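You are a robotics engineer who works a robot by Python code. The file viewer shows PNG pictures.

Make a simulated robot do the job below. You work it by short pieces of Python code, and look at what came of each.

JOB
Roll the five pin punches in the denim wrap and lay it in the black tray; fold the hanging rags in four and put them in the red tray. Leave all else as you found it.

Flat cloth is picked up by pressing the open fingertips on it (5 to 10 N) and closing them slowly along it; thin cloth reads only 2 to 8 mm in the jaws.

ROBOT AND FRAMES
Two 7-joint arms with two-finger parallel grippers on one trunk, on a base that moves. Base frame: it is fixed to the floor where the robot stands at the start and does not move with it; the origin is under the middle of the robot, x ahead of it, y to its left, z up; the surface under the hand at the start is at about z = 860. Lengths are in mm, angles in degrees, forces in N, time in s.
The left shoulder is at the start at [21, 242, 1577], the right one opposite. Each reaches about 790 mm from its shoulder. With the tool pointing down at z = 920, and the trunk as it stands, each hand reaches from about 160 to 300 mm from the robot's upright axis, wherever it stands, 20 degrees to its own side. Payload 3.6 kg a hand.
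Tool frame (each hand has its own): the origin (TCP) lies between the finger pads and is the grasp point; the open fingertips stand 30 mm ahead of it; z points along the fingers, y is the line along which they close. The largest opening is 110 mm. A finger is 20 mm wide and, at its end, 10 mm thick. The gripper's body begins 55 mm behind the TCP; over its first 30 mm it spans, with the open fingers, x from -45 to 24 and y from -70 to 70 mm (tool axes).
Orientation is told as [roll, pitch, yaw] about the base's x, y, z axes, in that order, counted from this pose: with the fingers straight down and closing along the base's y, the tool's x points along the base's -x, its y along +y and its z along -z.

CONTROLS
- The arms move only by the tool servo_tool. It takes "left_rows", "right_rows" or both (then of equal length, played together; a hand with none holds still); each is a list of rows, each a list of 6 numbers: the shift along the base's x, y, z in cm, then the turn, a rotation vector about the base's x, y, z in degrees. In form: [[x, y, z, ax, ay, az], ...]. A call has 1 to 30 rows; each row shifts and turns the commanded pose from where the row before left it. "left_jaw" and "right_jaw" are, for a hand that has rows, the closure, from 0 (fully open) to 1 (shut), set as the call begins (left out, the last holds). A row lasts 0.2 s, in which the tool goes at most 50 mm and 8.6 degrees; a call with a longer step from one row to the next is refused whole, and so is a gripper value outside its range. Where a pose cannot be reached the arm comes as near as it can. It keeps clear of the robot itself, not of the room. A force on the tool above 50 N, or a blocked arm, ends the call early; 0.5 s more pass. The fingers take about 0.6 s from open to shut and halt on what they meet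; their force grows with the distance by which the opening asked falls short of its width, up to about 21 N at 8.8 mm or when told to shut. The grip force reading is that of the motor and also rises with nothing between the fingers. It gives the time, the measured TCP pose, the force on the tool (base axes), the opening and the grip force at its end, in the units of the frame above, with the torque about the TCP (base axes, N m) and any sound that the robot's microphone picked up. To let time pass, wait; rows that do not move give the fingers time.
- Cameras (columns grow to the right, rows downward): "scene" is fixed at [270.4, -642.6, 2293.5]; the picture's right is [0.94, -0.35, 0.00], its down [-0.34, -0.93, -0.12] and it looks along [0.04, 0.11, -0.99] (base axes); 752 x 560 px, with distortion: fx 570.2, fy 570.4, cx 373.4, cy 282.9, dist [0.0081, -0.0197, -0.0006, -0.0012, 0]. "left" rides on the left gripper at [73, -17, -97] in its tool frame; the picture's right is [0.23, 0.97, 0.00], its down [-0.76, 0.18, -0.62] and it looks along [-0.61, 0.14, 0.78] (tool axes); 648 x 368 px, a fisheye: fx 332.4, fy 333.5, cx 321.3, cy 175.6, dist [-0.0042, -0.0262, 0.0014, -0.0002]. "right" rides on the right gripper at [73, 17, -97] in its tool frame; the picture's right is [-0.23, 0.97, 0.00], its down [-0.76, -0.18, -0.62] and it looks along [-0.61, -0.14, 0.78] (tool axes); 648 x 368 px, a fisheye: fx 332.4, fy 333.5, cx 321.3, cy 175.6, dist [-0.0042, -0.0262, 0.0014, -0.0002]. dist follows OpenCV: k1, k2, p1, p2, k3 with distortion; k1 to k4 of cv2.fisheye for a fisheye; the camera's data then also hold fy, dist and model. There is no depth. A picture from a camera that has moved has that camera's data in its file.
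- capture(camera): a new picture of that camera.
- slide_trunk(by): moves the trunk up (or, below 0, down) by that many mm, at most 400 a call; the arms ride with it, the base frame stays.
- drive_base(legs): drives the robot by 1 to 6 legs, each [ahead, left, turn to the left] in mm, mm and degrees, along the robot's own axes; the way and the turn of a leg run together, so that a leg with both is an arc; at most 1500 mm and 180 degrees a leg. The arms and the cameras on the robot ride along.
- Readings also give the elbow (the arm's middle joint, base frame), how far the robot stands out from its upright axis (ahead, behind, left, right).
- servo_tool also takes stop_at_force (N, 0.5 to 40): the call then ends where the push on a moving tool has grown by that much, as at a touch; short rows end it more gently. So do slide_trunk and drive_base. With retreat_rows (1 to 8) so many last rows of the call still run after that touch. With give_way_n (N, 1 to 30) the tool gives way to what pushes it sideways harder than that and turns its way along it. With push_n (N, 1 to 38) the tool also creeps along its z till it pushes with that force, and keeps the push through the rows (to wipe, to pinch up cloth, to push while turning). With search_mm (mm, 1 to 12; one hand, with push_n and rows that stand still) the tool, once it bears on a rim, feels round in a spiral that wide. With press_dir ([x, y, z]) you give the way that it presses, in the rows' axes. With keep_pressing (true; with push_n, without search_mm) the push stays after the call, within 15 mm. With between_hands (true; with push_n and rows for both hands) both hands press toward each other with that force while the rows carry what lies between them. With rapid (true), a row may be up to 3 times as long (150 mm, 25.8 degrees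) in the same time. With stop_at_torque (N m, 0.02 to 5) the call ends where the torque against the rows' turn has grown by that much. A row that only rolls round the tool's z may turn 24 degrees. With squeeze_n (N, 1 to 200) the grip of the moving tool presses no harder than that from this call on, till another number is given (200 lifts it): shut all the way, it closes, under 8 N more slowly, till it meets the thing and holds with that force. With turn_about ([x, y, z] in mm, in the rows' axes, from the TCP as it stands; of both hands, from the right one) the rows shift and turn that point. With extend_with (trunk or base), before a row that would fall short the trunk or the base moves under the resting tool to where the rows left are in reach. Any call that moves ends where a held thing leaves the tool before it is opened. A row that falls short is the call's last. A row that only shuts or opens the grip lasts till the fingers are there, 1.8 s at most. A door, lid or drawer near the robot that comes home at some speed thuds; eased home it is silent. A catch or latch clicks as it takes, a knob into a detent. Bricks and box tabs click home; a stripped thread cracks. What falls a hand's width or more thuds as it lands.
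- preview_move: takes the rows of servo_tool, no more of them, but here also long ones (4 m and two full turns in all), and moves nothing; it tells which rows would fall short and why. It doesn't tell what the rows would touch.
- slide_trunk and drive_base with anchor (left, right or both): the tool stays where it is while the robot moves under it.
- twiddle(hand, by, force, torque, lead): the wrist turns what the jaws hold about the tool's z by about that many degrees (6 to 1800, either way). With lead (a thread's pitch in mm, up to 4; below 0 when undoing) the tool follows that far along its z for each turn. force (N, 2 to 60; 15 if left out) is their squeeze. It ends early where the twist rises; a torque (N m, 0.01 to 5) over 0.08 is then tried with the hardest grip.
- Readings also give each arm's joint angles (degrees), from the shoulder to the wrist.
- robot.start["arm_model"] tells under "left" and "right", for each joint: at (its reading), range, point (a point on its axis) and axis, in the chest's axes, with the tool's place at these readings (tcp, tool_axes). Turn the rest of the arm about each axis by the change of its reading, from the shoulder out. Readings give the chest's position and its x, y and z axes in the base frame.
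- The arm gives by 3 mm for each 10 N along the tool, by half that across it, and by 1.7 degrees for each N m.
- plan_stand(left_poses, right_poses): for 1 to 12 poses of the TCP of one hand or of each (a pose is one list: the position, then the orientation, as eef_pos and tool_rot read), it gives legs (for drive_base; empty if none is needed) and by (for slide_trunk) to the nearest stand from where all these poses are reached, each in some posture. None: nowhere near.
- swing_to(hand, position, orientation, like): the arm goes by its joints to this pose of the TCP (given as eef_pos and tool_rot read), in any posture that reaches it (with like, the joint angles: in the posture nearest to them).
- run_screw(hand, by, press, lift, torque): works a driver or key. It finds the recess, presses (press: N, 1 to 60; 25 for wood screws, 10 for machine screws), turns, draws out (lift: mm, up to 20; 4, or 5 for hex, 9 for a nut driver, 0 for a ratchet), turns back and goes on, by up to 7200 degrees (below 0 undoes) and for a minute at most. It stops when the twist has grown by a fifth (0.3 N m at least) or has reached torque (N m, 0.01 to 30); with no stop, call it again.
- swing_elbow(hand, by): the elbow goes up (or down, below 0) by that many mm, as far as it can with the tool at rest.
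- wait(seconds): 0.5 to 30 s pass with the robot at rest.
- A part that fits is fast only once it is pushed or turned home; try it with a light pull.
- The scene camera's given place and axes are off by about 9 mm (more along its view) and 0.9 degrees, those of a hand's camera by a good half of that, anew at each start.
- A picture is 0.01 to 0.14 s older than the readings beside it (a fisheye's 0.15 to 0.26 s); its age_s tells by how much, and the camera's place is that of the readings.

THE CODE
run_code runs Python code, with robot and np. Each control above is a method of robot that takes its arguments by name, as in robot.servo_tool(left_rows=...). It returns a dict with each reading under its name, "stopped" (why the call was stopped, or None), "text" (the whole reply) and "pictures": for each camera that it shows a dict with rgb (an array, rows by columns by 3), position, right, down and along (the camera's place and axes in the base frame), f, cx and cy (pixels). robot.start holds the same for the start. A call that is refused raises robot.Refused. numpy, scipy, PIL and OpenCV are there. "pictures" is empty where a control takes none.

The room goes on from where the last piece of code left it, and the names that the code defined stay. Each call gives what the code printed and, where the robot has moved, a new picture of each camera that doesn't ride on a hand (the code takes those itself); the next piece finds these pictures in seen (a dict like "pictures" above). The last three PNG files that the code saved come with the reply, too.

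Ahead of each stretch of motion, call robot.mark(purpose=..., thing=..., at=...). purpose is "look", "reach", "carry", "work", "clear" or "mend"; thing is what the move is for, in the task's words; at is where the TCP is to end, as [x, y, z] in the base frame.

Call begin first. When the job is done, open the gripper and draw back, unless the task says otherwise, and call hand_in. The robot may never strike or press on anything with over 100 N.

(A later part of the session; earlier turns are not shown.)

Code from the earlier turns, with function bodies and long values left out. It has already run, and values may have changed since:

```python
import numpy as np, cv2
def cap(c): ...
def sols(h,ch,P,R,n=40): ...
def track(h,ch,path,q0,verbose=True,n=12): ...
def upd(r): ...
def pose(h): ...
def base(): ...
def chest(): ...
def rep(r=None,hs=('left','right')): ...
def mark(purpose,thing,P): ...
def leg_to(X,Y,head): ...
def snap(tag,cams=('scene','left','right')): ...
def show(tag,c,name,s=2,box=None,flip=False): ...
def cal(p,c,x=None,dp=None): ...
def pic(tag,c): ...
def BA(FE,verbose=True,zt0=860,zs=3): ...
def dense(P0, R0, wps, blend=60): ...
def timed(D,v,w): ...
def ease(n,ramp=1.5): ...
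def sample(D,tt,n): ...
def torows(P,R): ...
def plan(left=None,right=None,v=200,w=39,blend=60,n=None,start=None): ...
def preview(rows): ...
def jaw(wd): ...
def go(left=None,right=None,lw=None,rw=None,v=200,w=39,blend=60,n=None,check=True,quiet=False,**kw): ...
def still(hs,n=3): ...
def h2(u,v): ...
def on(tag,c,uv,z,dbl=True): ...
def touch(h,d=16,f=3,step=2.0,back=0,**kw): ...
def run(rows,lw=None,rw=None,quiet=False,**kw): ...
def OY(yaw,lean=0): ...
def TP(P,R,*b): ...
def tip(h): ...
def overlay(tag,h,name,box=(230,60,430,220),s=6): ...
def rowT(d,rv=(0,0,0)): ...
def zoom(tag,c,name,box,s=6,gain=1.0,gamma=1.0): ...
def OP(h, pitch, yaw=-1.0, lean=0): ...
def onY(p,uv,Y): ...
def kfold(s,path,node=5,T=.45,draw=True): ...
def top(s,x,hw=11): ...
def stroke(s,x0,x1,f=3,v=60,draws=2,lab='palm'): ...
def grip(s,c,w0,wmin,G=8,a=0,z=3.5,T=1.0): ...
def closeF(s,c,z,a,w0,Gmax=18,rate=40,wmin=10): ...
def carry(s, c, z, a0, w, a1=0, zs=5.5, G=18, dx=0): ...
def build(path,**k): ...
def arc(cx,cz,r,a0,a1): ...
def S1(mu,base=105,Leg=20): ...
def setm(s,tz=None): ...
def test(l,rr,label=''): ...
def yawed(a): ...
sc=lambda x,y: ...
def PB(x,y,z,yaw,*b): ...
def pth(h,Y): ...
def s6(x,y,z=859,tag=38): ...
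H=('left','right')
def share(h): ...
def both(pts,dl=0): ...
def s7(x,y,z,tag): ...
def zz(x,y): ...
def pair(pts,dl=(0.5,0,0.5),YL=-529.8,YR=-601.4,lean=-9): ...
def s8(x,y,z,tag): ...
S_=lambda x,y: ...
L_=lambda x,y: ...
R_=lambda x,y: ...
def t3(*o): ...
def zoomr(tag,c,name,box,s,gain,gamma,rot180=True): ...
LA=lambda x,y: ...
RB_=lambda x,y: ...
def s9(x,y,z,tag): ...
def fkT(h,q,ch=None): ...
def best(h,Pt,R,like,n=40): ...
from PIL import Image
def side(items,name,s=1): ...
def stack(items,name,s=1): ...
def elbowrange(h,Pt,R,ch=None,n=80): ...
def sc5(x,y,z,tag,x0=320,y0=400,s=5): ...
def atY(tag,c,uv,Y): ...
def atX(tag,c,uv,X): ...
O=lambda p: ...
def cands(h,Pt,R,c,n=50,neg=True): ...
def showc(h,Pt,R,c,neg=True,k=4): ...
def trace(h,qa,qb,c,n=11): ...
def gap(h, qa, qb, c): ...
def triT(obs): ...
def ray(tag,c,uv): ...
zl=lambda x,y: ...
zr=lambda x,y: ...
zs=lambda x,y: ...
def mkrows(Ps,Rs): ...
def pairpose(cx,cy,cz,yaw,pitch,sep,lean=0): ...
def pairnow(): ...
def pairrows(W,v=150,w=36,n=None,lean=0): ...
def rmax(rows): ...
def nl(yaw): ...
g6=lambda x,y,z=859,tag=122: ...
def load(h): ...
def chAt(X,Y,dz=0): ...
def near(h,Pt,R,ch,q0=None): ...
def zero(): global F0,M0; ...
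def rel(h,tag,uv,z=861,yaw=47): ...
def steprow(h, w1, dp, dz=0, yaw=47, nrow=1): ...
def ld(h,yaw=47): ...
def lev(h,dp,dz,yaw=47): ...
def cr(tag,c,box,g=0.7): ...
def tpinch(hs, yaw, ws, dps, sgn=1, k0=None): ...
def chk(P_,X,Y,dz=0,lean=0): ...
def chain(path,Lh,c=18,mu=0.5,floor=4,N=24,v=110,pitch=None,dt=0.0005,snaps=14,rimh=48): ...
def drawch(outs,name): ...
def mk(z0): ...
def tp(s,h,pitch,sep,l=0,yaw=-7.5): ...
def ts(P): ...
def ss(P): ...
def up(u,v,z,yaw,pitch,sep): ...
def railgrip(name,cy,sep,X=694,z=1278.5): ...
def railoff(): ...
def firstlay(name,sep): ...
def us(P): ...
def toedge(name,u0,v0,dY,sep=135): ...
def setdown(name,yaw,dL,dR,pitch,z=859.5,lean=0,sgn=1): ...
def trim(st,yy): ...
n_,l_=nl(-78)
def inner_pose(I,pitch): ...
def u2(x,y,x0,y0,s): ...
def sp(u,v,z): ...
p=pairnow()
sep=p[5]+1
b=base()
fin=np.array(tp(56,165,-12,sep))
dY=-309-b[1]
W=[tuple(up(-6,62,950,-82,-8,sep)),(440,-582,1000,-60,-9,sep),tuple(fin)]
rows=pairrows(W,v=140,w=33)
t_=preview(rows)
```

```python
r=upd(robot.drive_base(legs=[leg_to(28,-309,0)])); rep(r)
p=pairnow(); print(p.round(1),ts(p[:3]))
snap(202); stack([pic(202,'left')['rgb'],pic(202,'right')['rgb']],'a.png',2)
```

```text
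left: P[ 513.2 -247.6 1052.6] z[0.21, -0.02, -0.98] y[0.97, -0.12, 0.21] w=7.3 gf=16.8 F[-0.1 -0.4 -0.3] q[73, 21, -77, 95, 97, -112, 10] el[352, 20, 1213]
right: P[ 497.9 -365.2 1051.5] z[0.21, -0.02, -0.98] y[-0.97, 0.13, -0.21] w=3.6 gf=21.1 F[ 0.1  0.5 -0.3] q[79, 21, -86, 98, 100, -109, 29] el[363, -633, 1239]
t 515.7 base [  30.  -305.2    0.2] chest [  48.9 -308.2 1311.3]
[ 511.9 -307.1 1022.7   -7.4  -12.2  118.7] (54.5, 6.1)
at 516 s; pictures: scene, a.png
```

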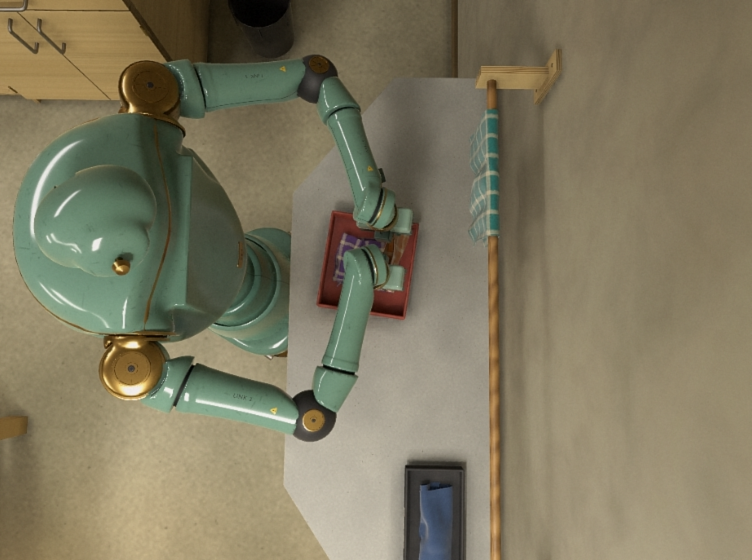

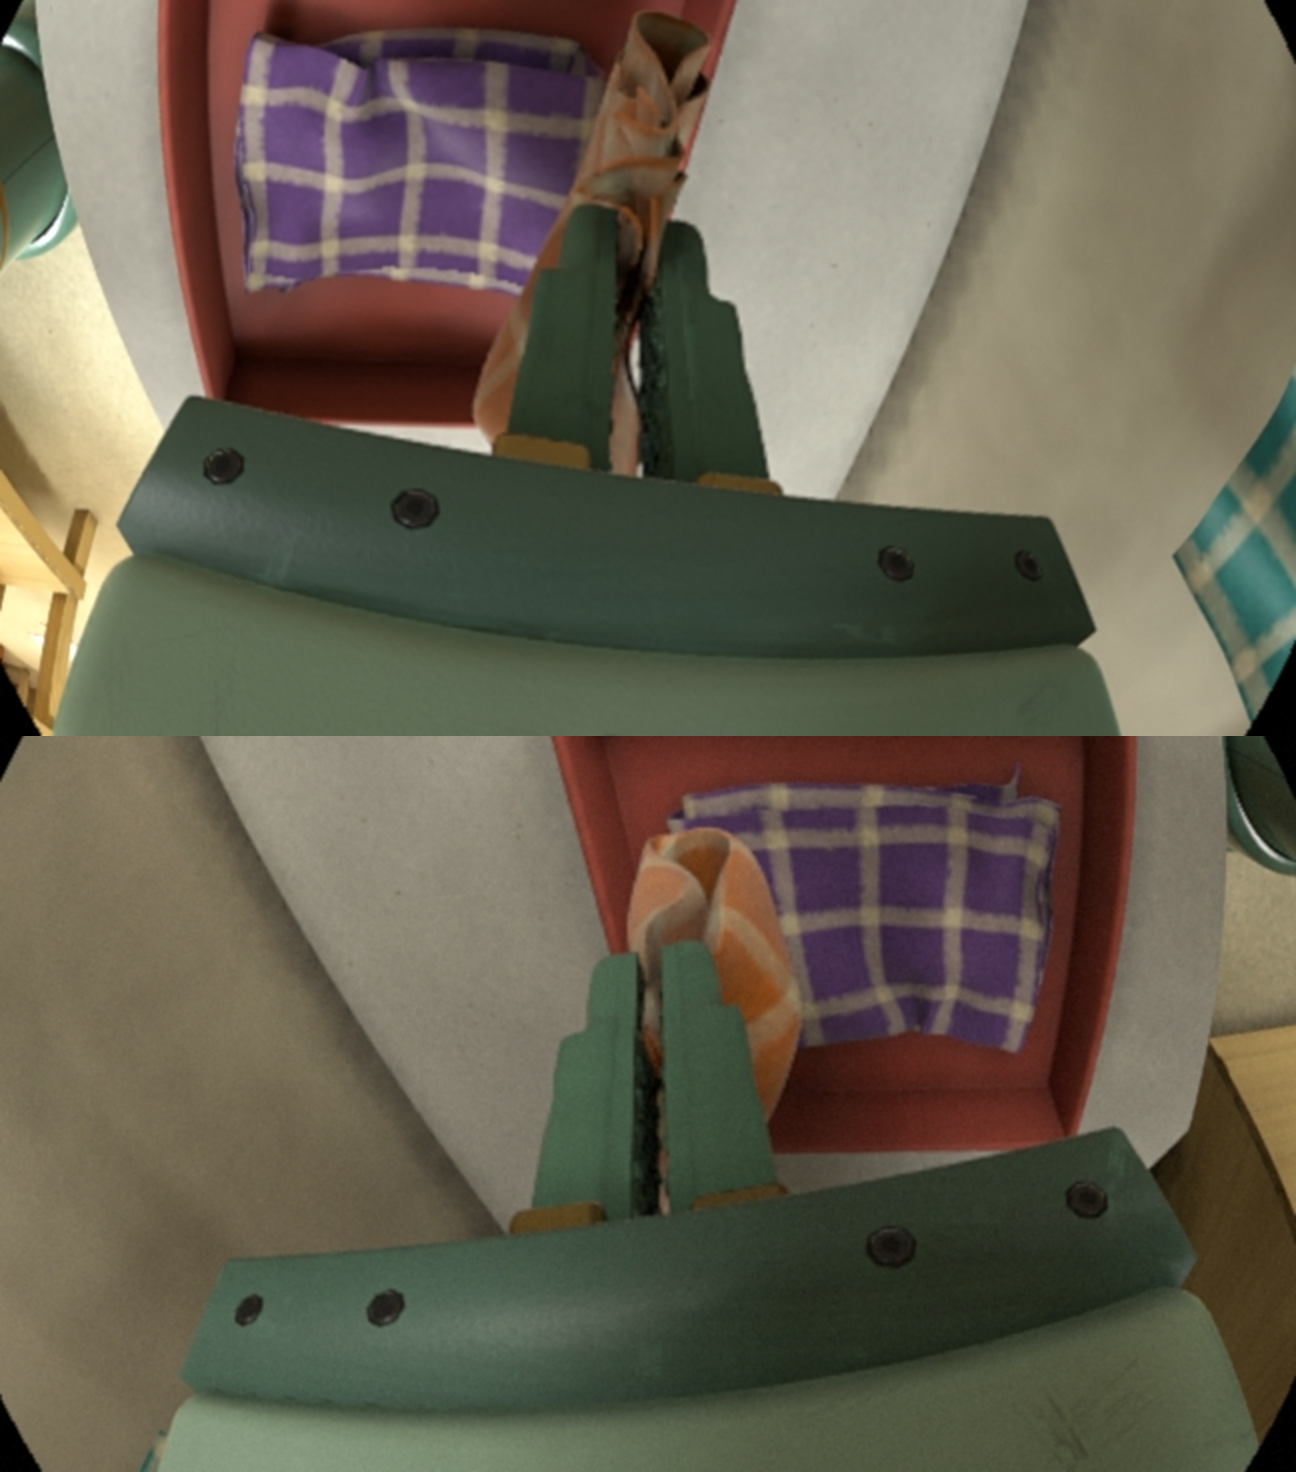

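```python
print([ts(q) for q in on(202,'left',[(668,30)],930)],[ts(q) for q in on(202,'right',[(690,832-736)],930)])
sep=118.7
W=[tp(52,130,-12,sep,2),tp(46,106,-13,sep,0),tp(24,96,-15,sep,0),tp(-6,74,-18,sep,0)]
rows=pairrows(W,v=90,w=30); t_=preview(rows); print(rmax(rows),t_)
if 'every row' in t_:
    r=run(rows); snap(203); stack([pic(203,'left')['rgb'],pic(203,'right')['rgb']],'a.png',2)
```

```text
[(80.1, 95.2)] [(60.9, -58.4)]
{'left': (8, 19, np.float64(1.5)), 'right': (8, 19, np.float64(1.5))} every row is in reach
NOTE ['stops so far: 1']
left: P[ 449.4 -244.2  960.9] z[0.31, -0.04, -0.95] y[0.94, -0.12, 0.31] w=7.3 gf=16.8 F[-0.3  0.2 -0.3] q[60, 25, -83, 107, 74, -103, 15] el[314, 43, 1151]
right: P[ 434.4 -361.5  961.1] z[0.3, -0.04, -0.95] y[-0.94, 0.13, -0.3] w=3.6 gf=21.2 F[ 0.4  0.5 -0.1] q[68, 22, -94, 108, 79, -105, 40] el[341, -638, 1181]
t 518.2 base [  30.  -305.1    0.2] chest [  48.9 -306.5 1311. ]
at 518 s; pictures: scene, a.png
```

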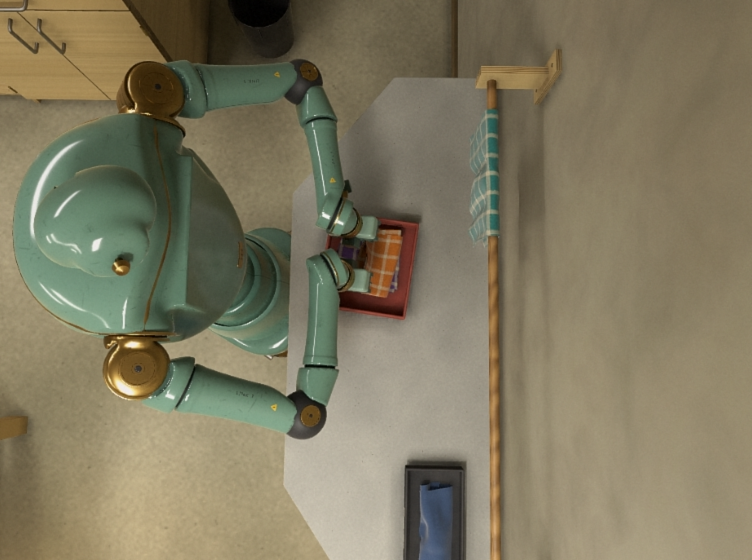

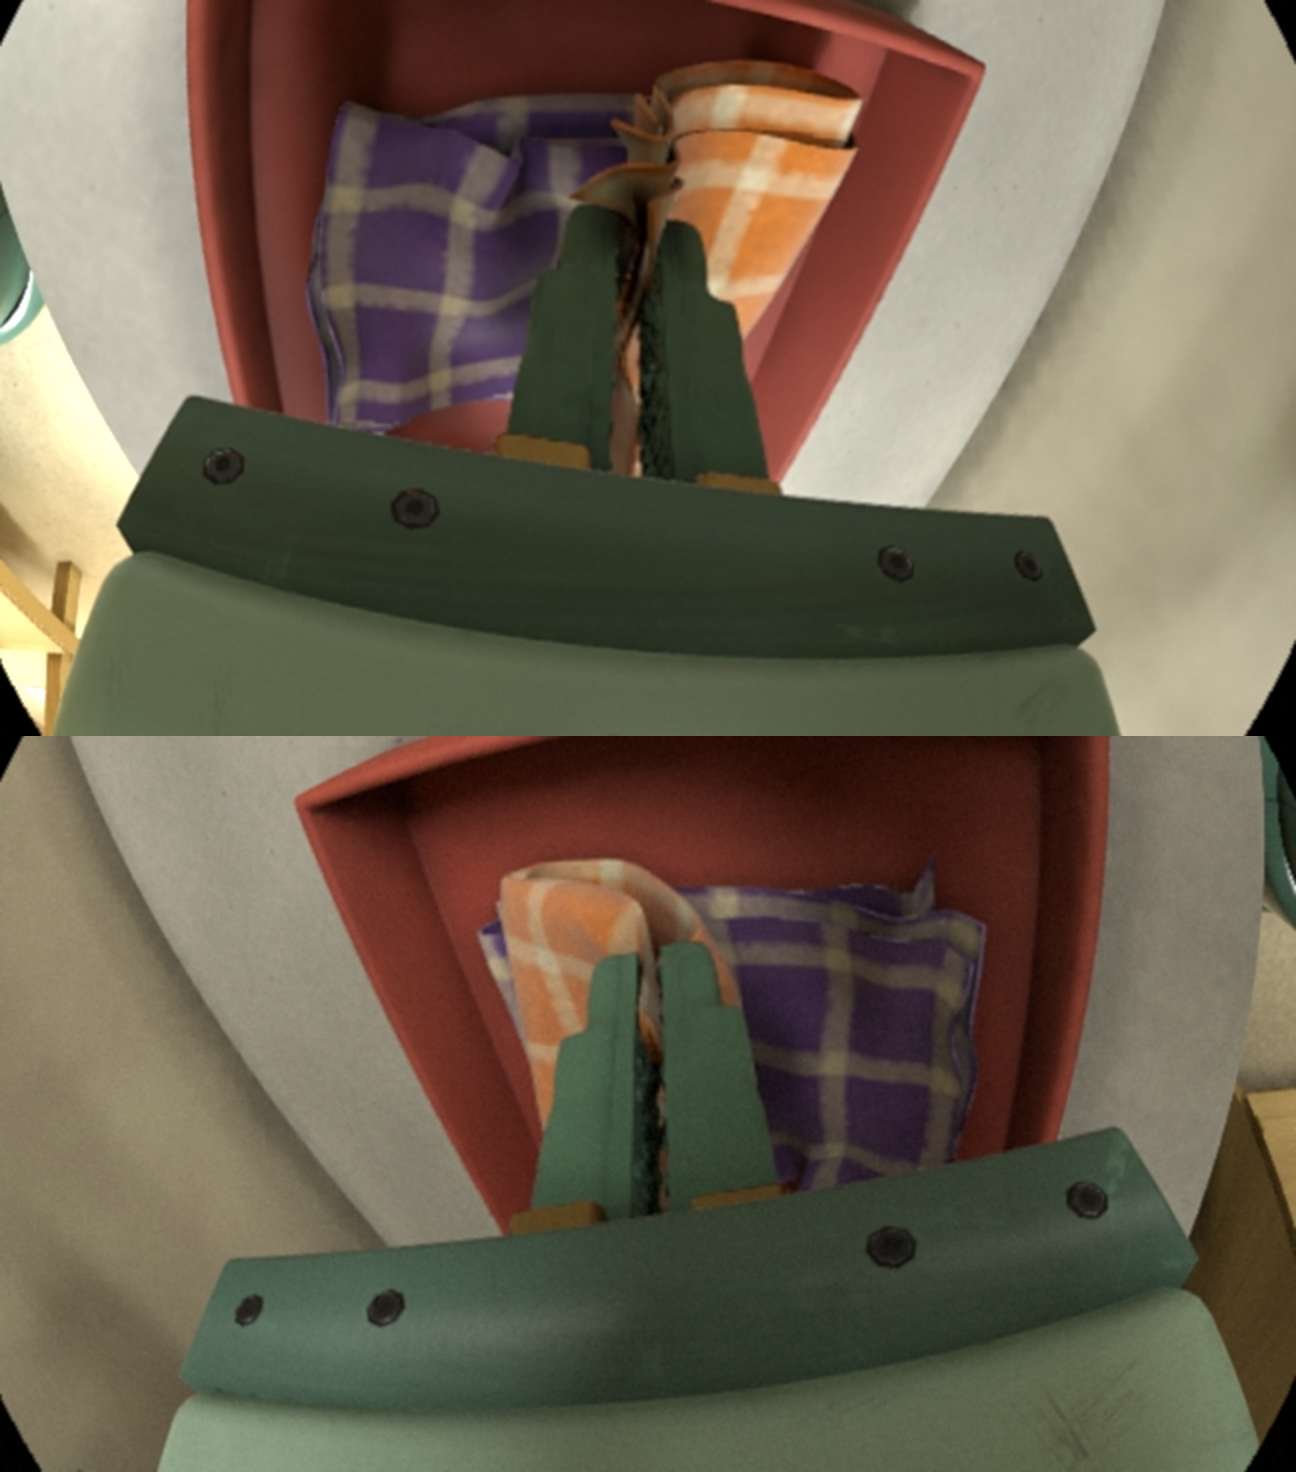

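```python
snap(204)
side([cr(204,'right',(230,40,400,220),0.6)],'a.png',6)
zoom(204,'scene','b.png',(325,205,425,320),s=9,gamma=0.7)
print([ts(q) for q in on(204,'left',[(860,100),(855,150),(745,335)],878)],[ts(q) for q in on(204,'right',[(503,880-736),(540,1120-736)],878)])
```

```text
[(88.4, 84.9), (94.4, 66.3), (77.8, -18.0)] [(61.4, -70.1), (85.2, 34.7)]
at 518 s; pictures: a.png, b.png
```

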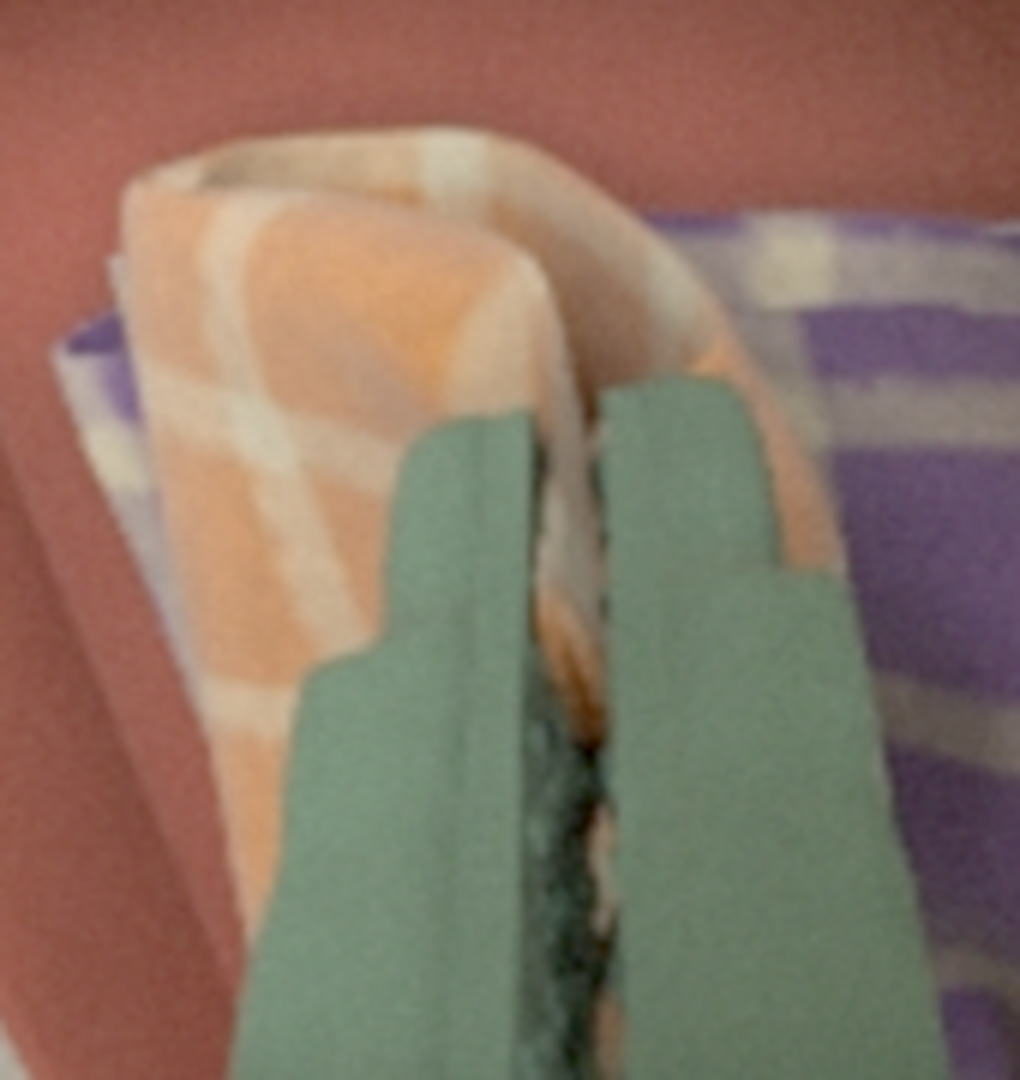

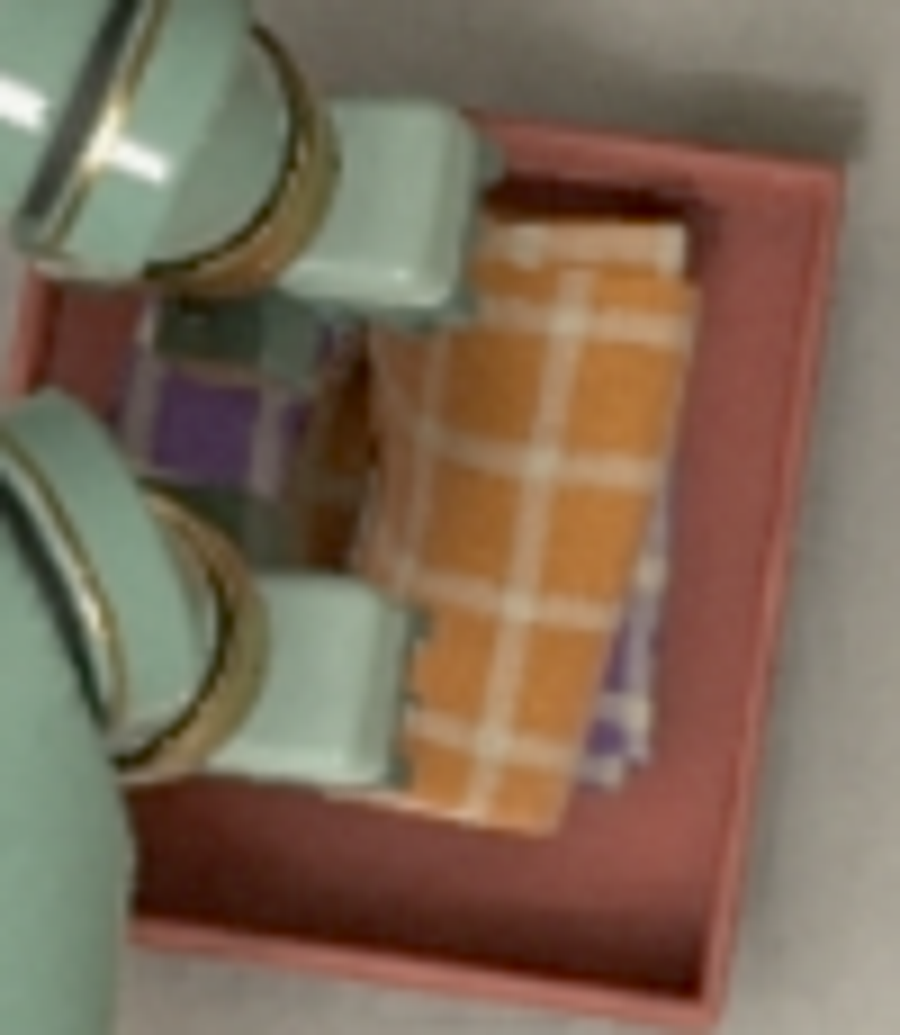

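```python
W=[tp(-20,52,-20,sep,0),tp(-27,38,-22,sep,0,-9)]
rows=pairrows(W,v=60,w=30); t_=preview(rows); print(rmax(rows),t_)
if 'every row' in t_:
    r=run(rows); snap(205); stack([pic(205,'left')['rgb'],pic(205,'right')['rgb']],'a.png',2); zoom(205,'scene','b.png',(325,205,425,320),s=9,gamma=0.7)
```

```text
{'left': (5, 12, np.float64(1.6)), 'right': (5, 12, np.float64(1.6))} every row is in reach
NOTE ['stops so far: 1']
left: P[ 428.3 -241.9  923.8] z[0.37, -0.05, -0.93] y[0.92, -0.14, 0.37] w=7.3 gf=16.3 F[-0.3 -0.3 -0.4] q[54, 26, -87, 109, 62, -99, 16] el[295, 49, 1128]
right: P[ 409.3 -359.1  924.1] z[0.37, -0.05, -0.93] y[-0.92, 0.14, -0.38] w=3.6 gf=21.5 F[ 0.3  0.1 -0.1] q[63, 21, -98, 110, 68, -106, 47] el[327, -633, 1154]
t 519.7 base [  30.  -305.1    0.2] chest [  48.8 -306.7 1311. ]
at 520 s; pictures: scene, a.png, b.png
```

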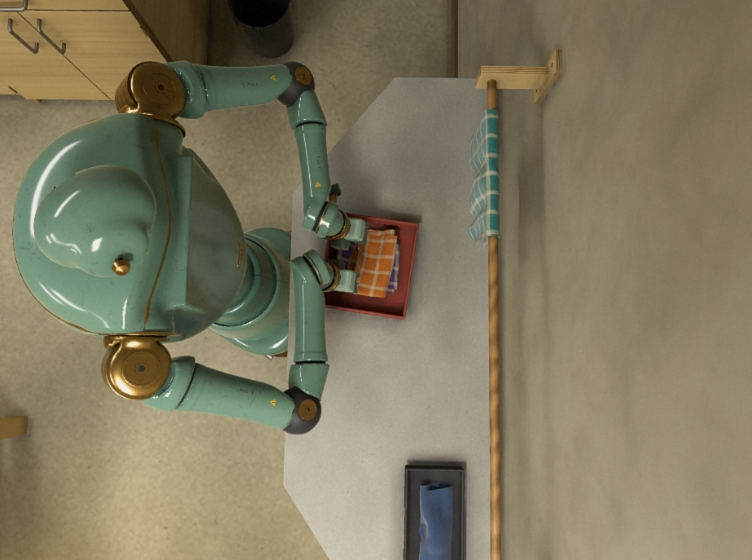

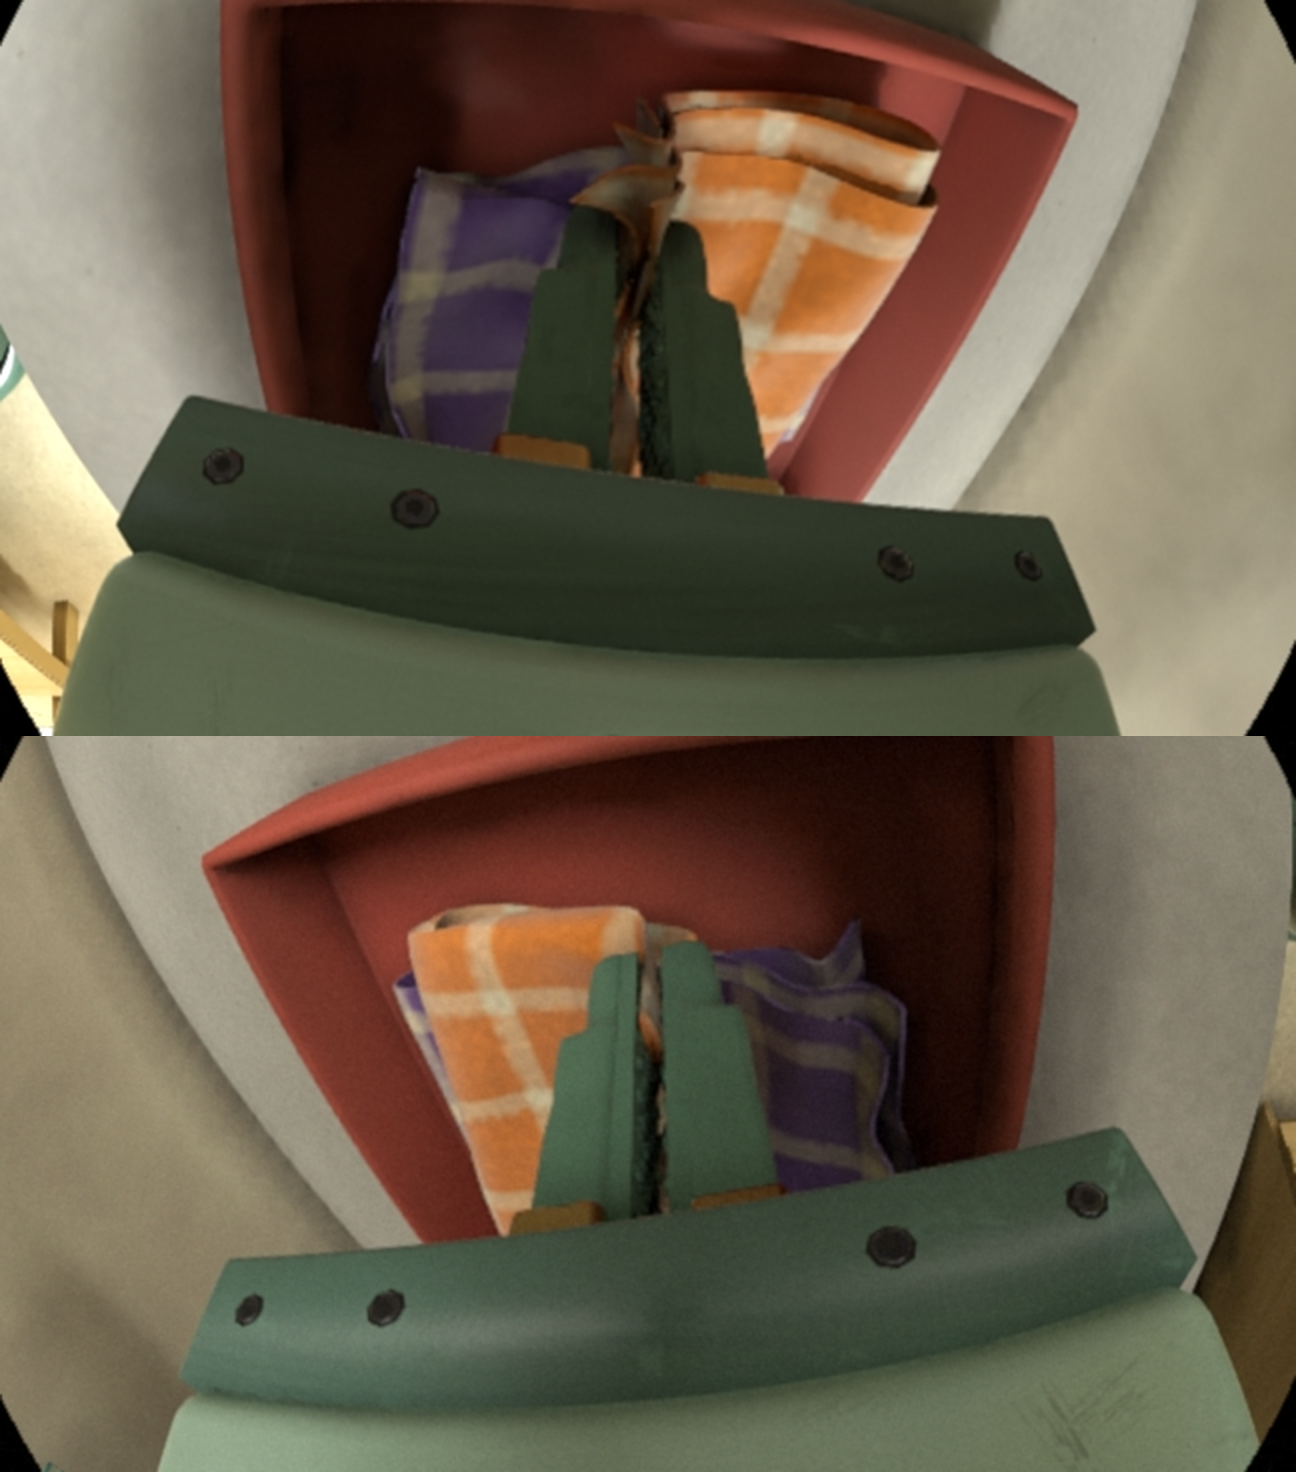

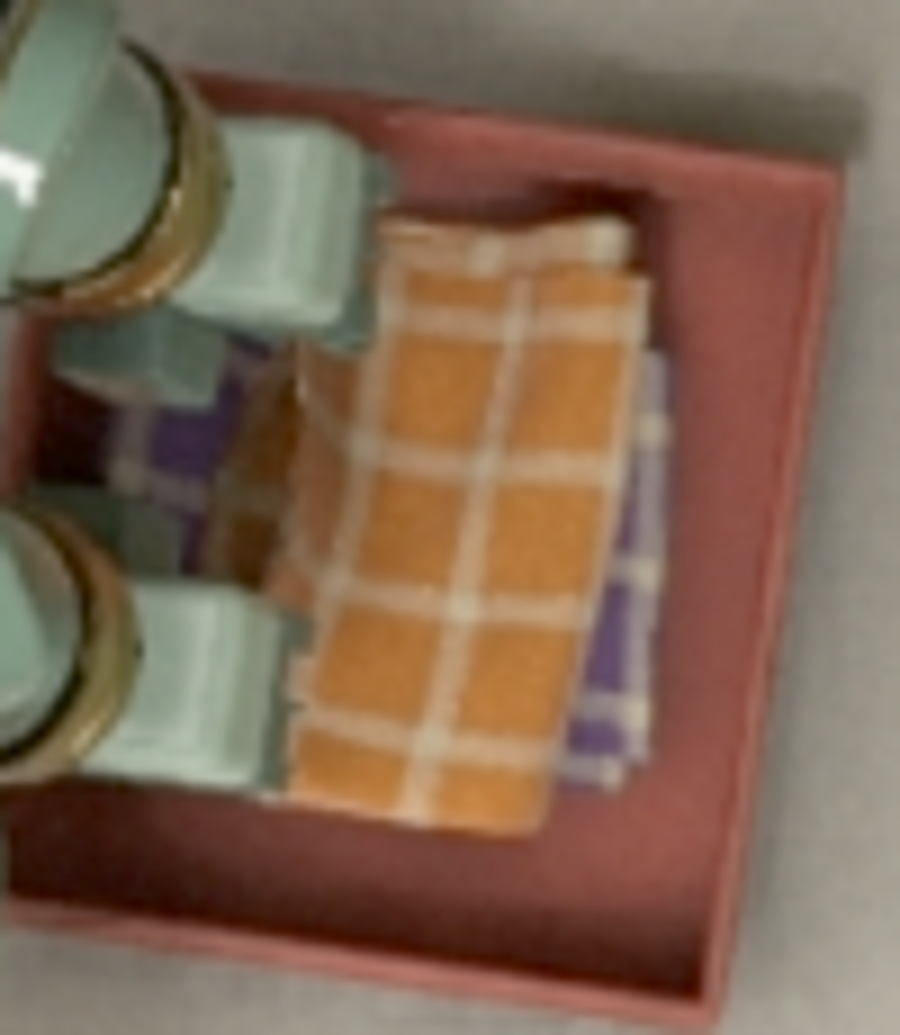

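```python
snap(206)
def avg(c,n=6):
    return np.mean([cap(c)['rgb'].astype(float) for _ in range(n)],0)
A=avg('right')
def crA(A,box,g=0.6): return Image.fromarray(((A/255)**g*255).astype(np.uint8)).crop(box)
box=(290,65,380,175)
side([cr(199,'right',box,0.55),cr(201,'right',box,0.7),cr(204,'right',box,0.6),crA(A,box,0.55)],'a.png',5)
S=avg('scene'); crA(S,(335,230,385,290),0.55).resize((900,1080),Image.BICUBIC).save('b.png')
print([ts(q) for q in on(206,'right',[(695,935-736),(410,935-736)],875)], ts(tip('right')),ts(tip('left')))
```

```text
[(-30.8, -62.5), (62.2, -69.0)] (-29.1, -59.0) (-25.6, 59.7)
at 520 s; pictures: a.png, b.png
```

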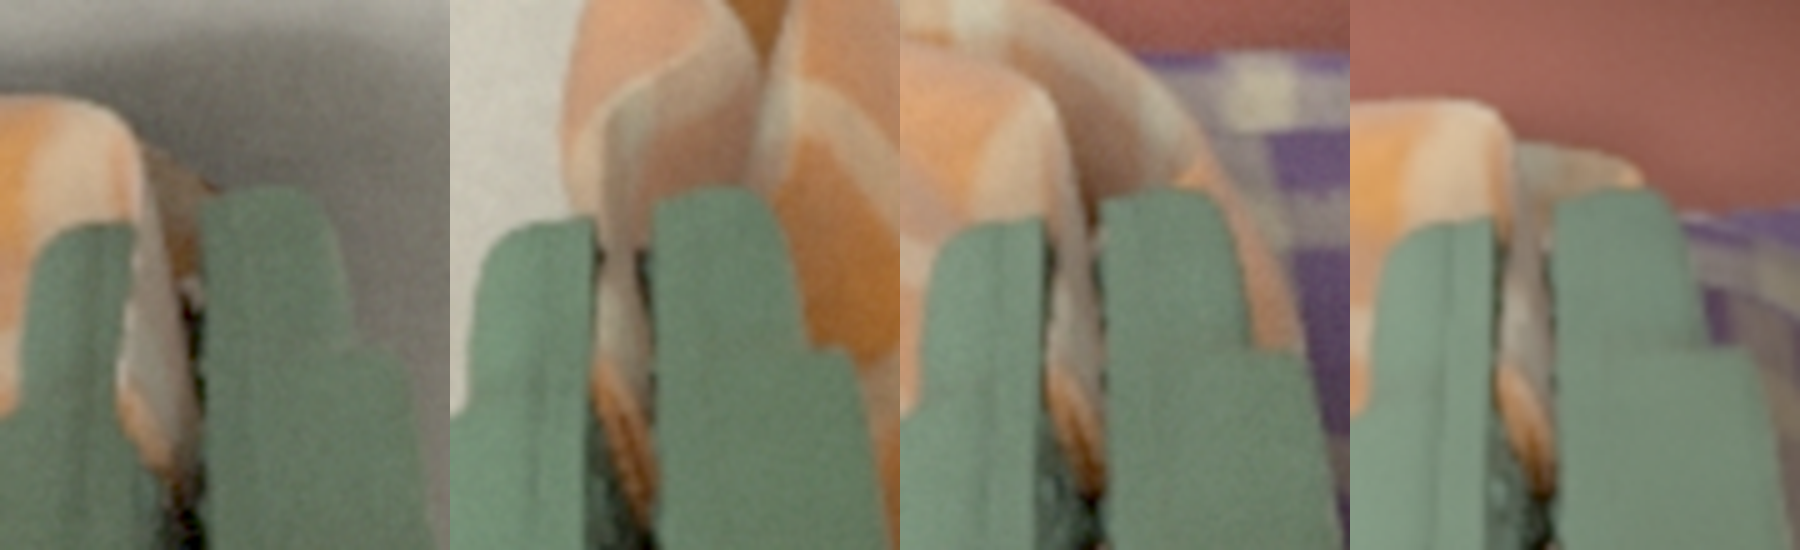

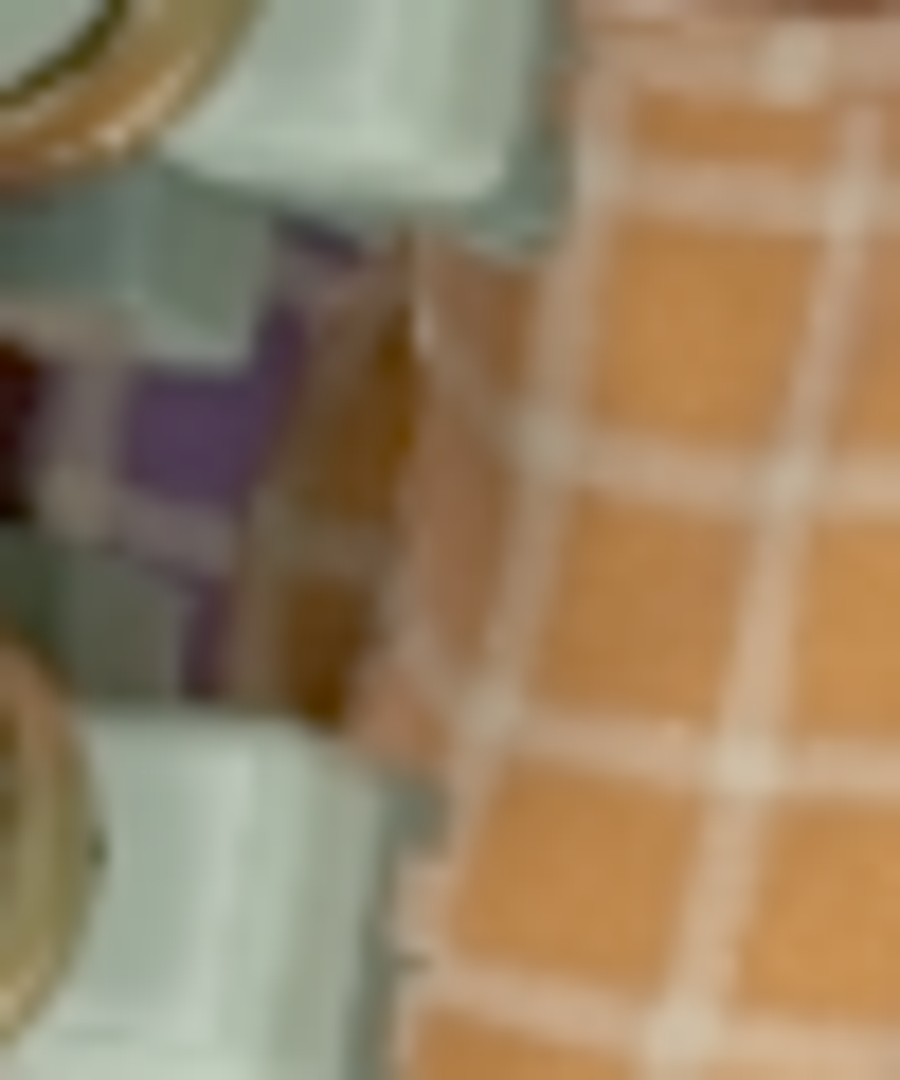

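```python
W=[tp(-39,33,-22,sep,0,-12)]
rows=pairrows(W,v=35,w=30); t_=preview(rows); print(rmax(rows),t_)
if 'every row' in t_:
    r=run(rows); snap(207); stack([cr(207,'right',(180,50,460,230),0.6),cr(207,'left',(200,20,480,230),0.6)],'a.png',4); zoom(207,'scene','b.png',(320,205,420,320),s=9,gamma=0.6)
```

```text
{'left': (4, 4, np.float64(1.3)), 'right': (4, 5, np.float64(1.4))} every row is in reach
NOTE ['stops so far: 1']
left: P[ 419.6 -241.   918.1] z[0.36, -0.08, -0.93] y[0.91, -0.19, 0.37] w=7.3 gf=16.8 F[ 0.1 -0.1 -0.3] q[54, 28, -88, 110, 60, -96, 12] el[291, 55, 1127]
right: P[ 394.8 -357.   918.1] z[0.37, -0.08, -0.93] y[-0.91, 0.19, -0.37] w=3.6 gf=21.1 F[ 0.4  0.3 -0.3] q[62, 20, -99, 110, 69, -109, 54] el[325, -626, 1146]
t 520.8 base [  30.  -305.1    0.2] chest [  48.8 -306.6 1311. ]
at 521 s; pictures: scene, a.png, b.png
```

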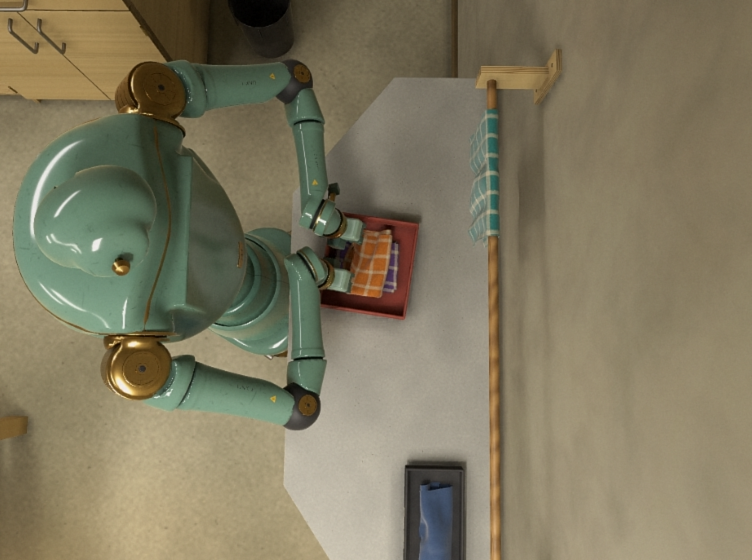

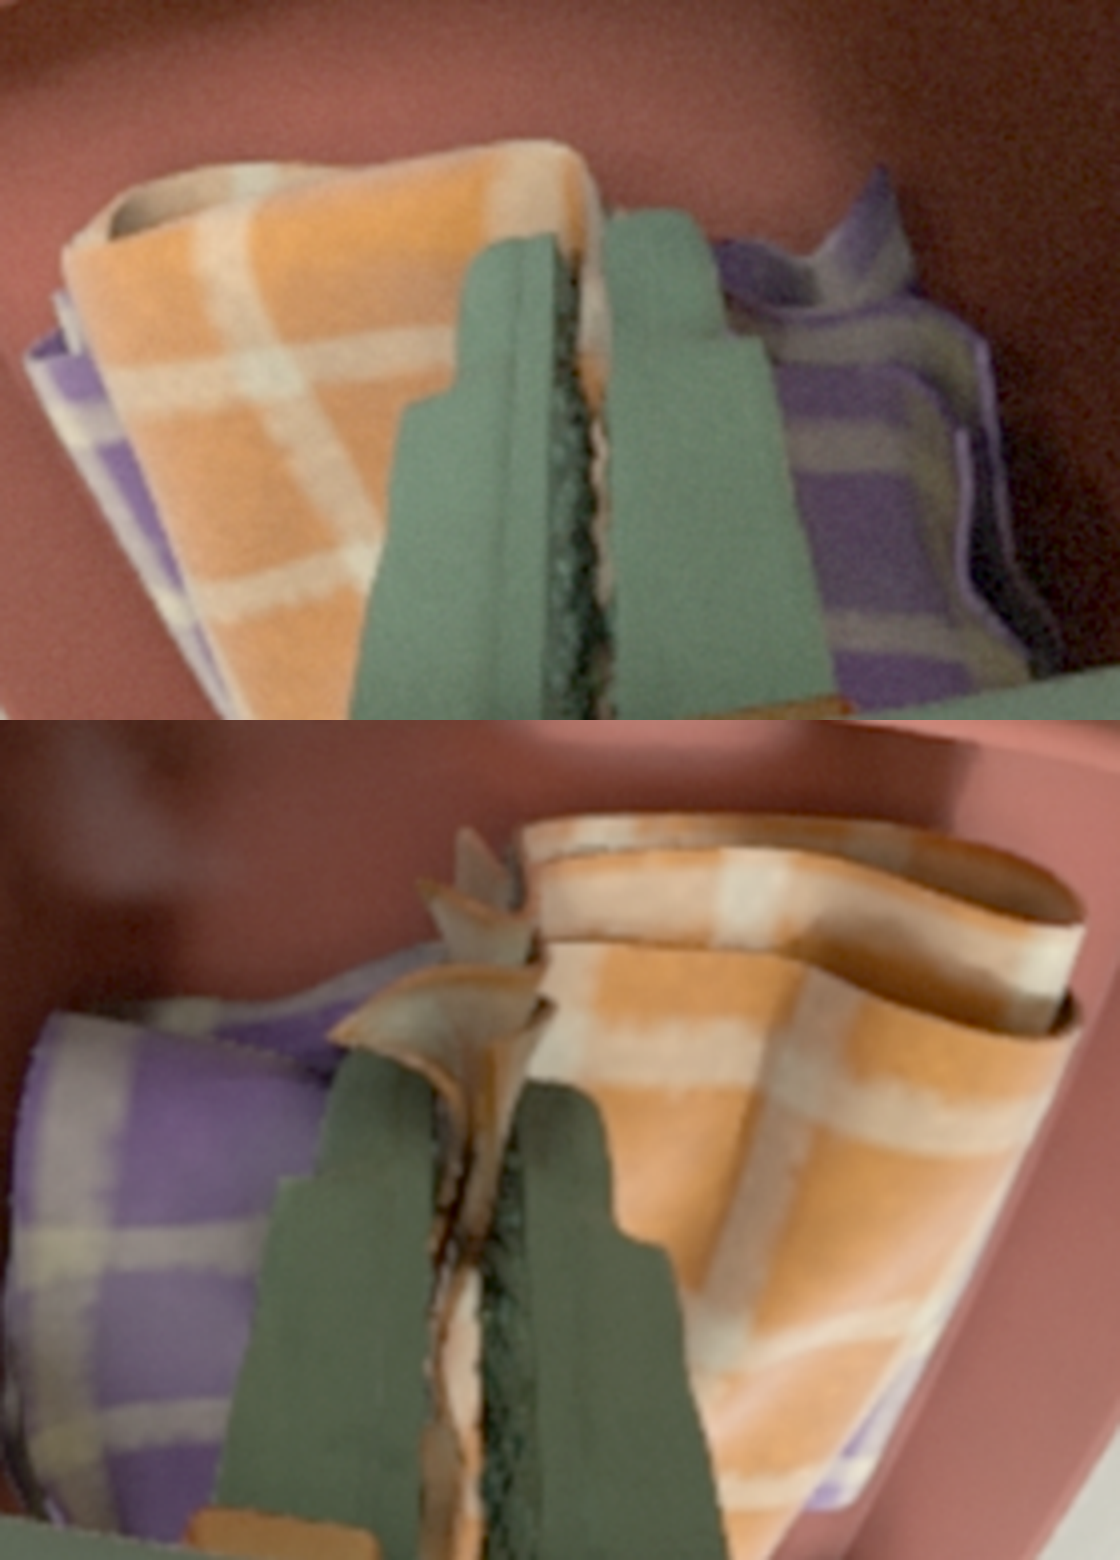

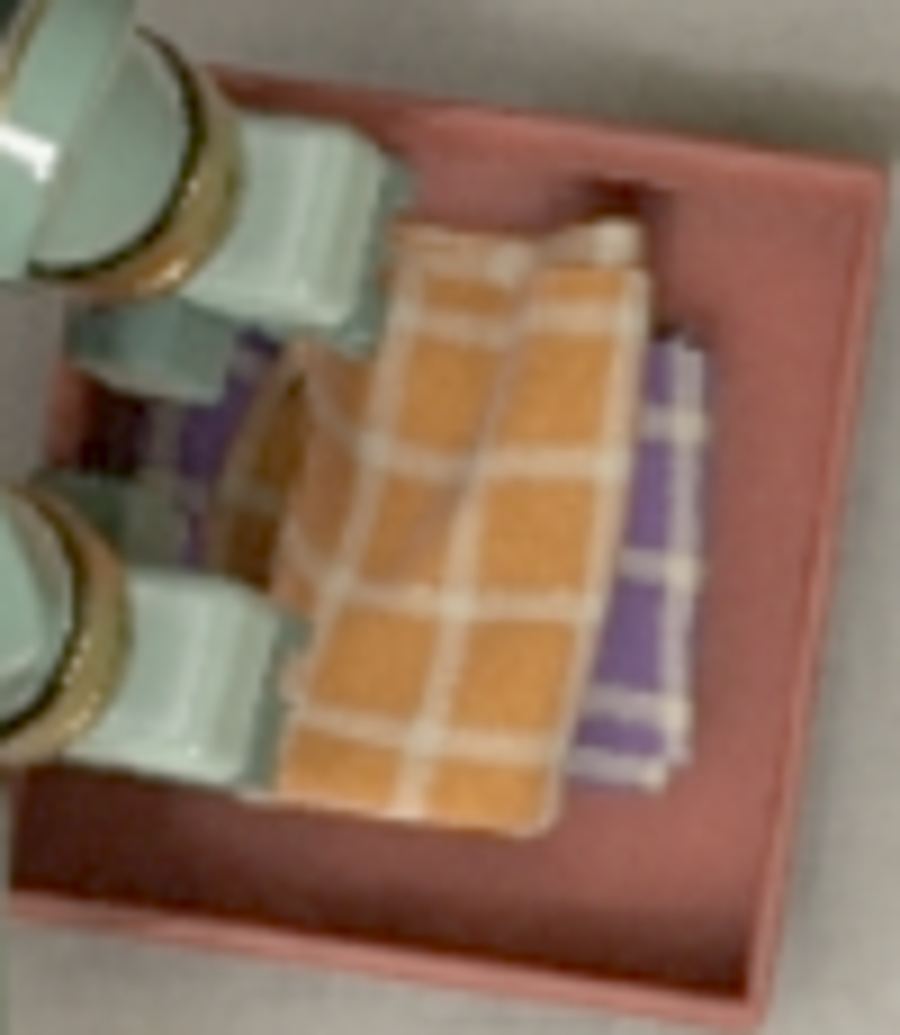

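```python
W=[tp(-42,24,-22,sep,0,-11)]
rows=pairrows(W,v=35,w=30); t_=preview(rows); print(rmax(rows),t_)
if 'every row' in t_:
    r=run(rows); mark('clear','orange rag',np.array(tp(-66,100,0,0)[:3]))
    r=run({h:[rowT([0,0,0])] for h in H},lw=19,rw=19)
    snap(208); stack([cr(208,'right',(180,50,460,230),0.6),cr(208,'left',(200,20,480,230),0.6)],'a.png',4)
```

```text
{'left': (3, 5, np.float64(0.5)), 'right': (3, 5, np.float64(0.7))} every row is in reach
NOTE ['stops so far: 1']
left: P[ 415.7 -239.6  910.1] z[0.37, -0.07, -0.93] y[0.91, -0.18, 0.37] w=7.3 gf=16.7 F[-0.2 -0.3  0.2] q[53, 28, -88, 110, 58, -96, 13] el[287, 56, 1123]
right: P[ 393.1 -356.7  910.3] z[0.37, -0.07, -0.93] y[-0.91, 0.18, -0.37] w=3.6 gf=21.0 F[ 0.4 -0.   1.4] q[61, 20, -99, 109, 67, -108, 52] el[322, -626, 1143]
t 521.9 base [  30.  -305.1    0.2] chest [  48.6 -306.4 1311. ]
NOTE ['stops so far: 1']
left: P[ 416.1 -239.6  909.6] z[0.37, -0.07, -0.93] y[0.91, -0.18, 0.37] w=19.1 gf=0.1 F[-0.5 -0.3 -0.1] q[53, 28, -88, 110, 58, -96, 13] el[287, 56, 1122]
right: P[ 393.5 -356.8  909.8] z[0.37, -0.07, -0.93] y[-0.91, 0.18, -0.37] w=19.5 gf=0.1 F[ 0.3  0.3 -0.2] q[61, 20, -99, 109, 67, -108, 52] el[322, -626, 1143]
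t 522.4 base [  30.  -305.1    0.2] chest [  48.9 -306.5 1310.9]
at 522 s; pictures: scene, a.png
```

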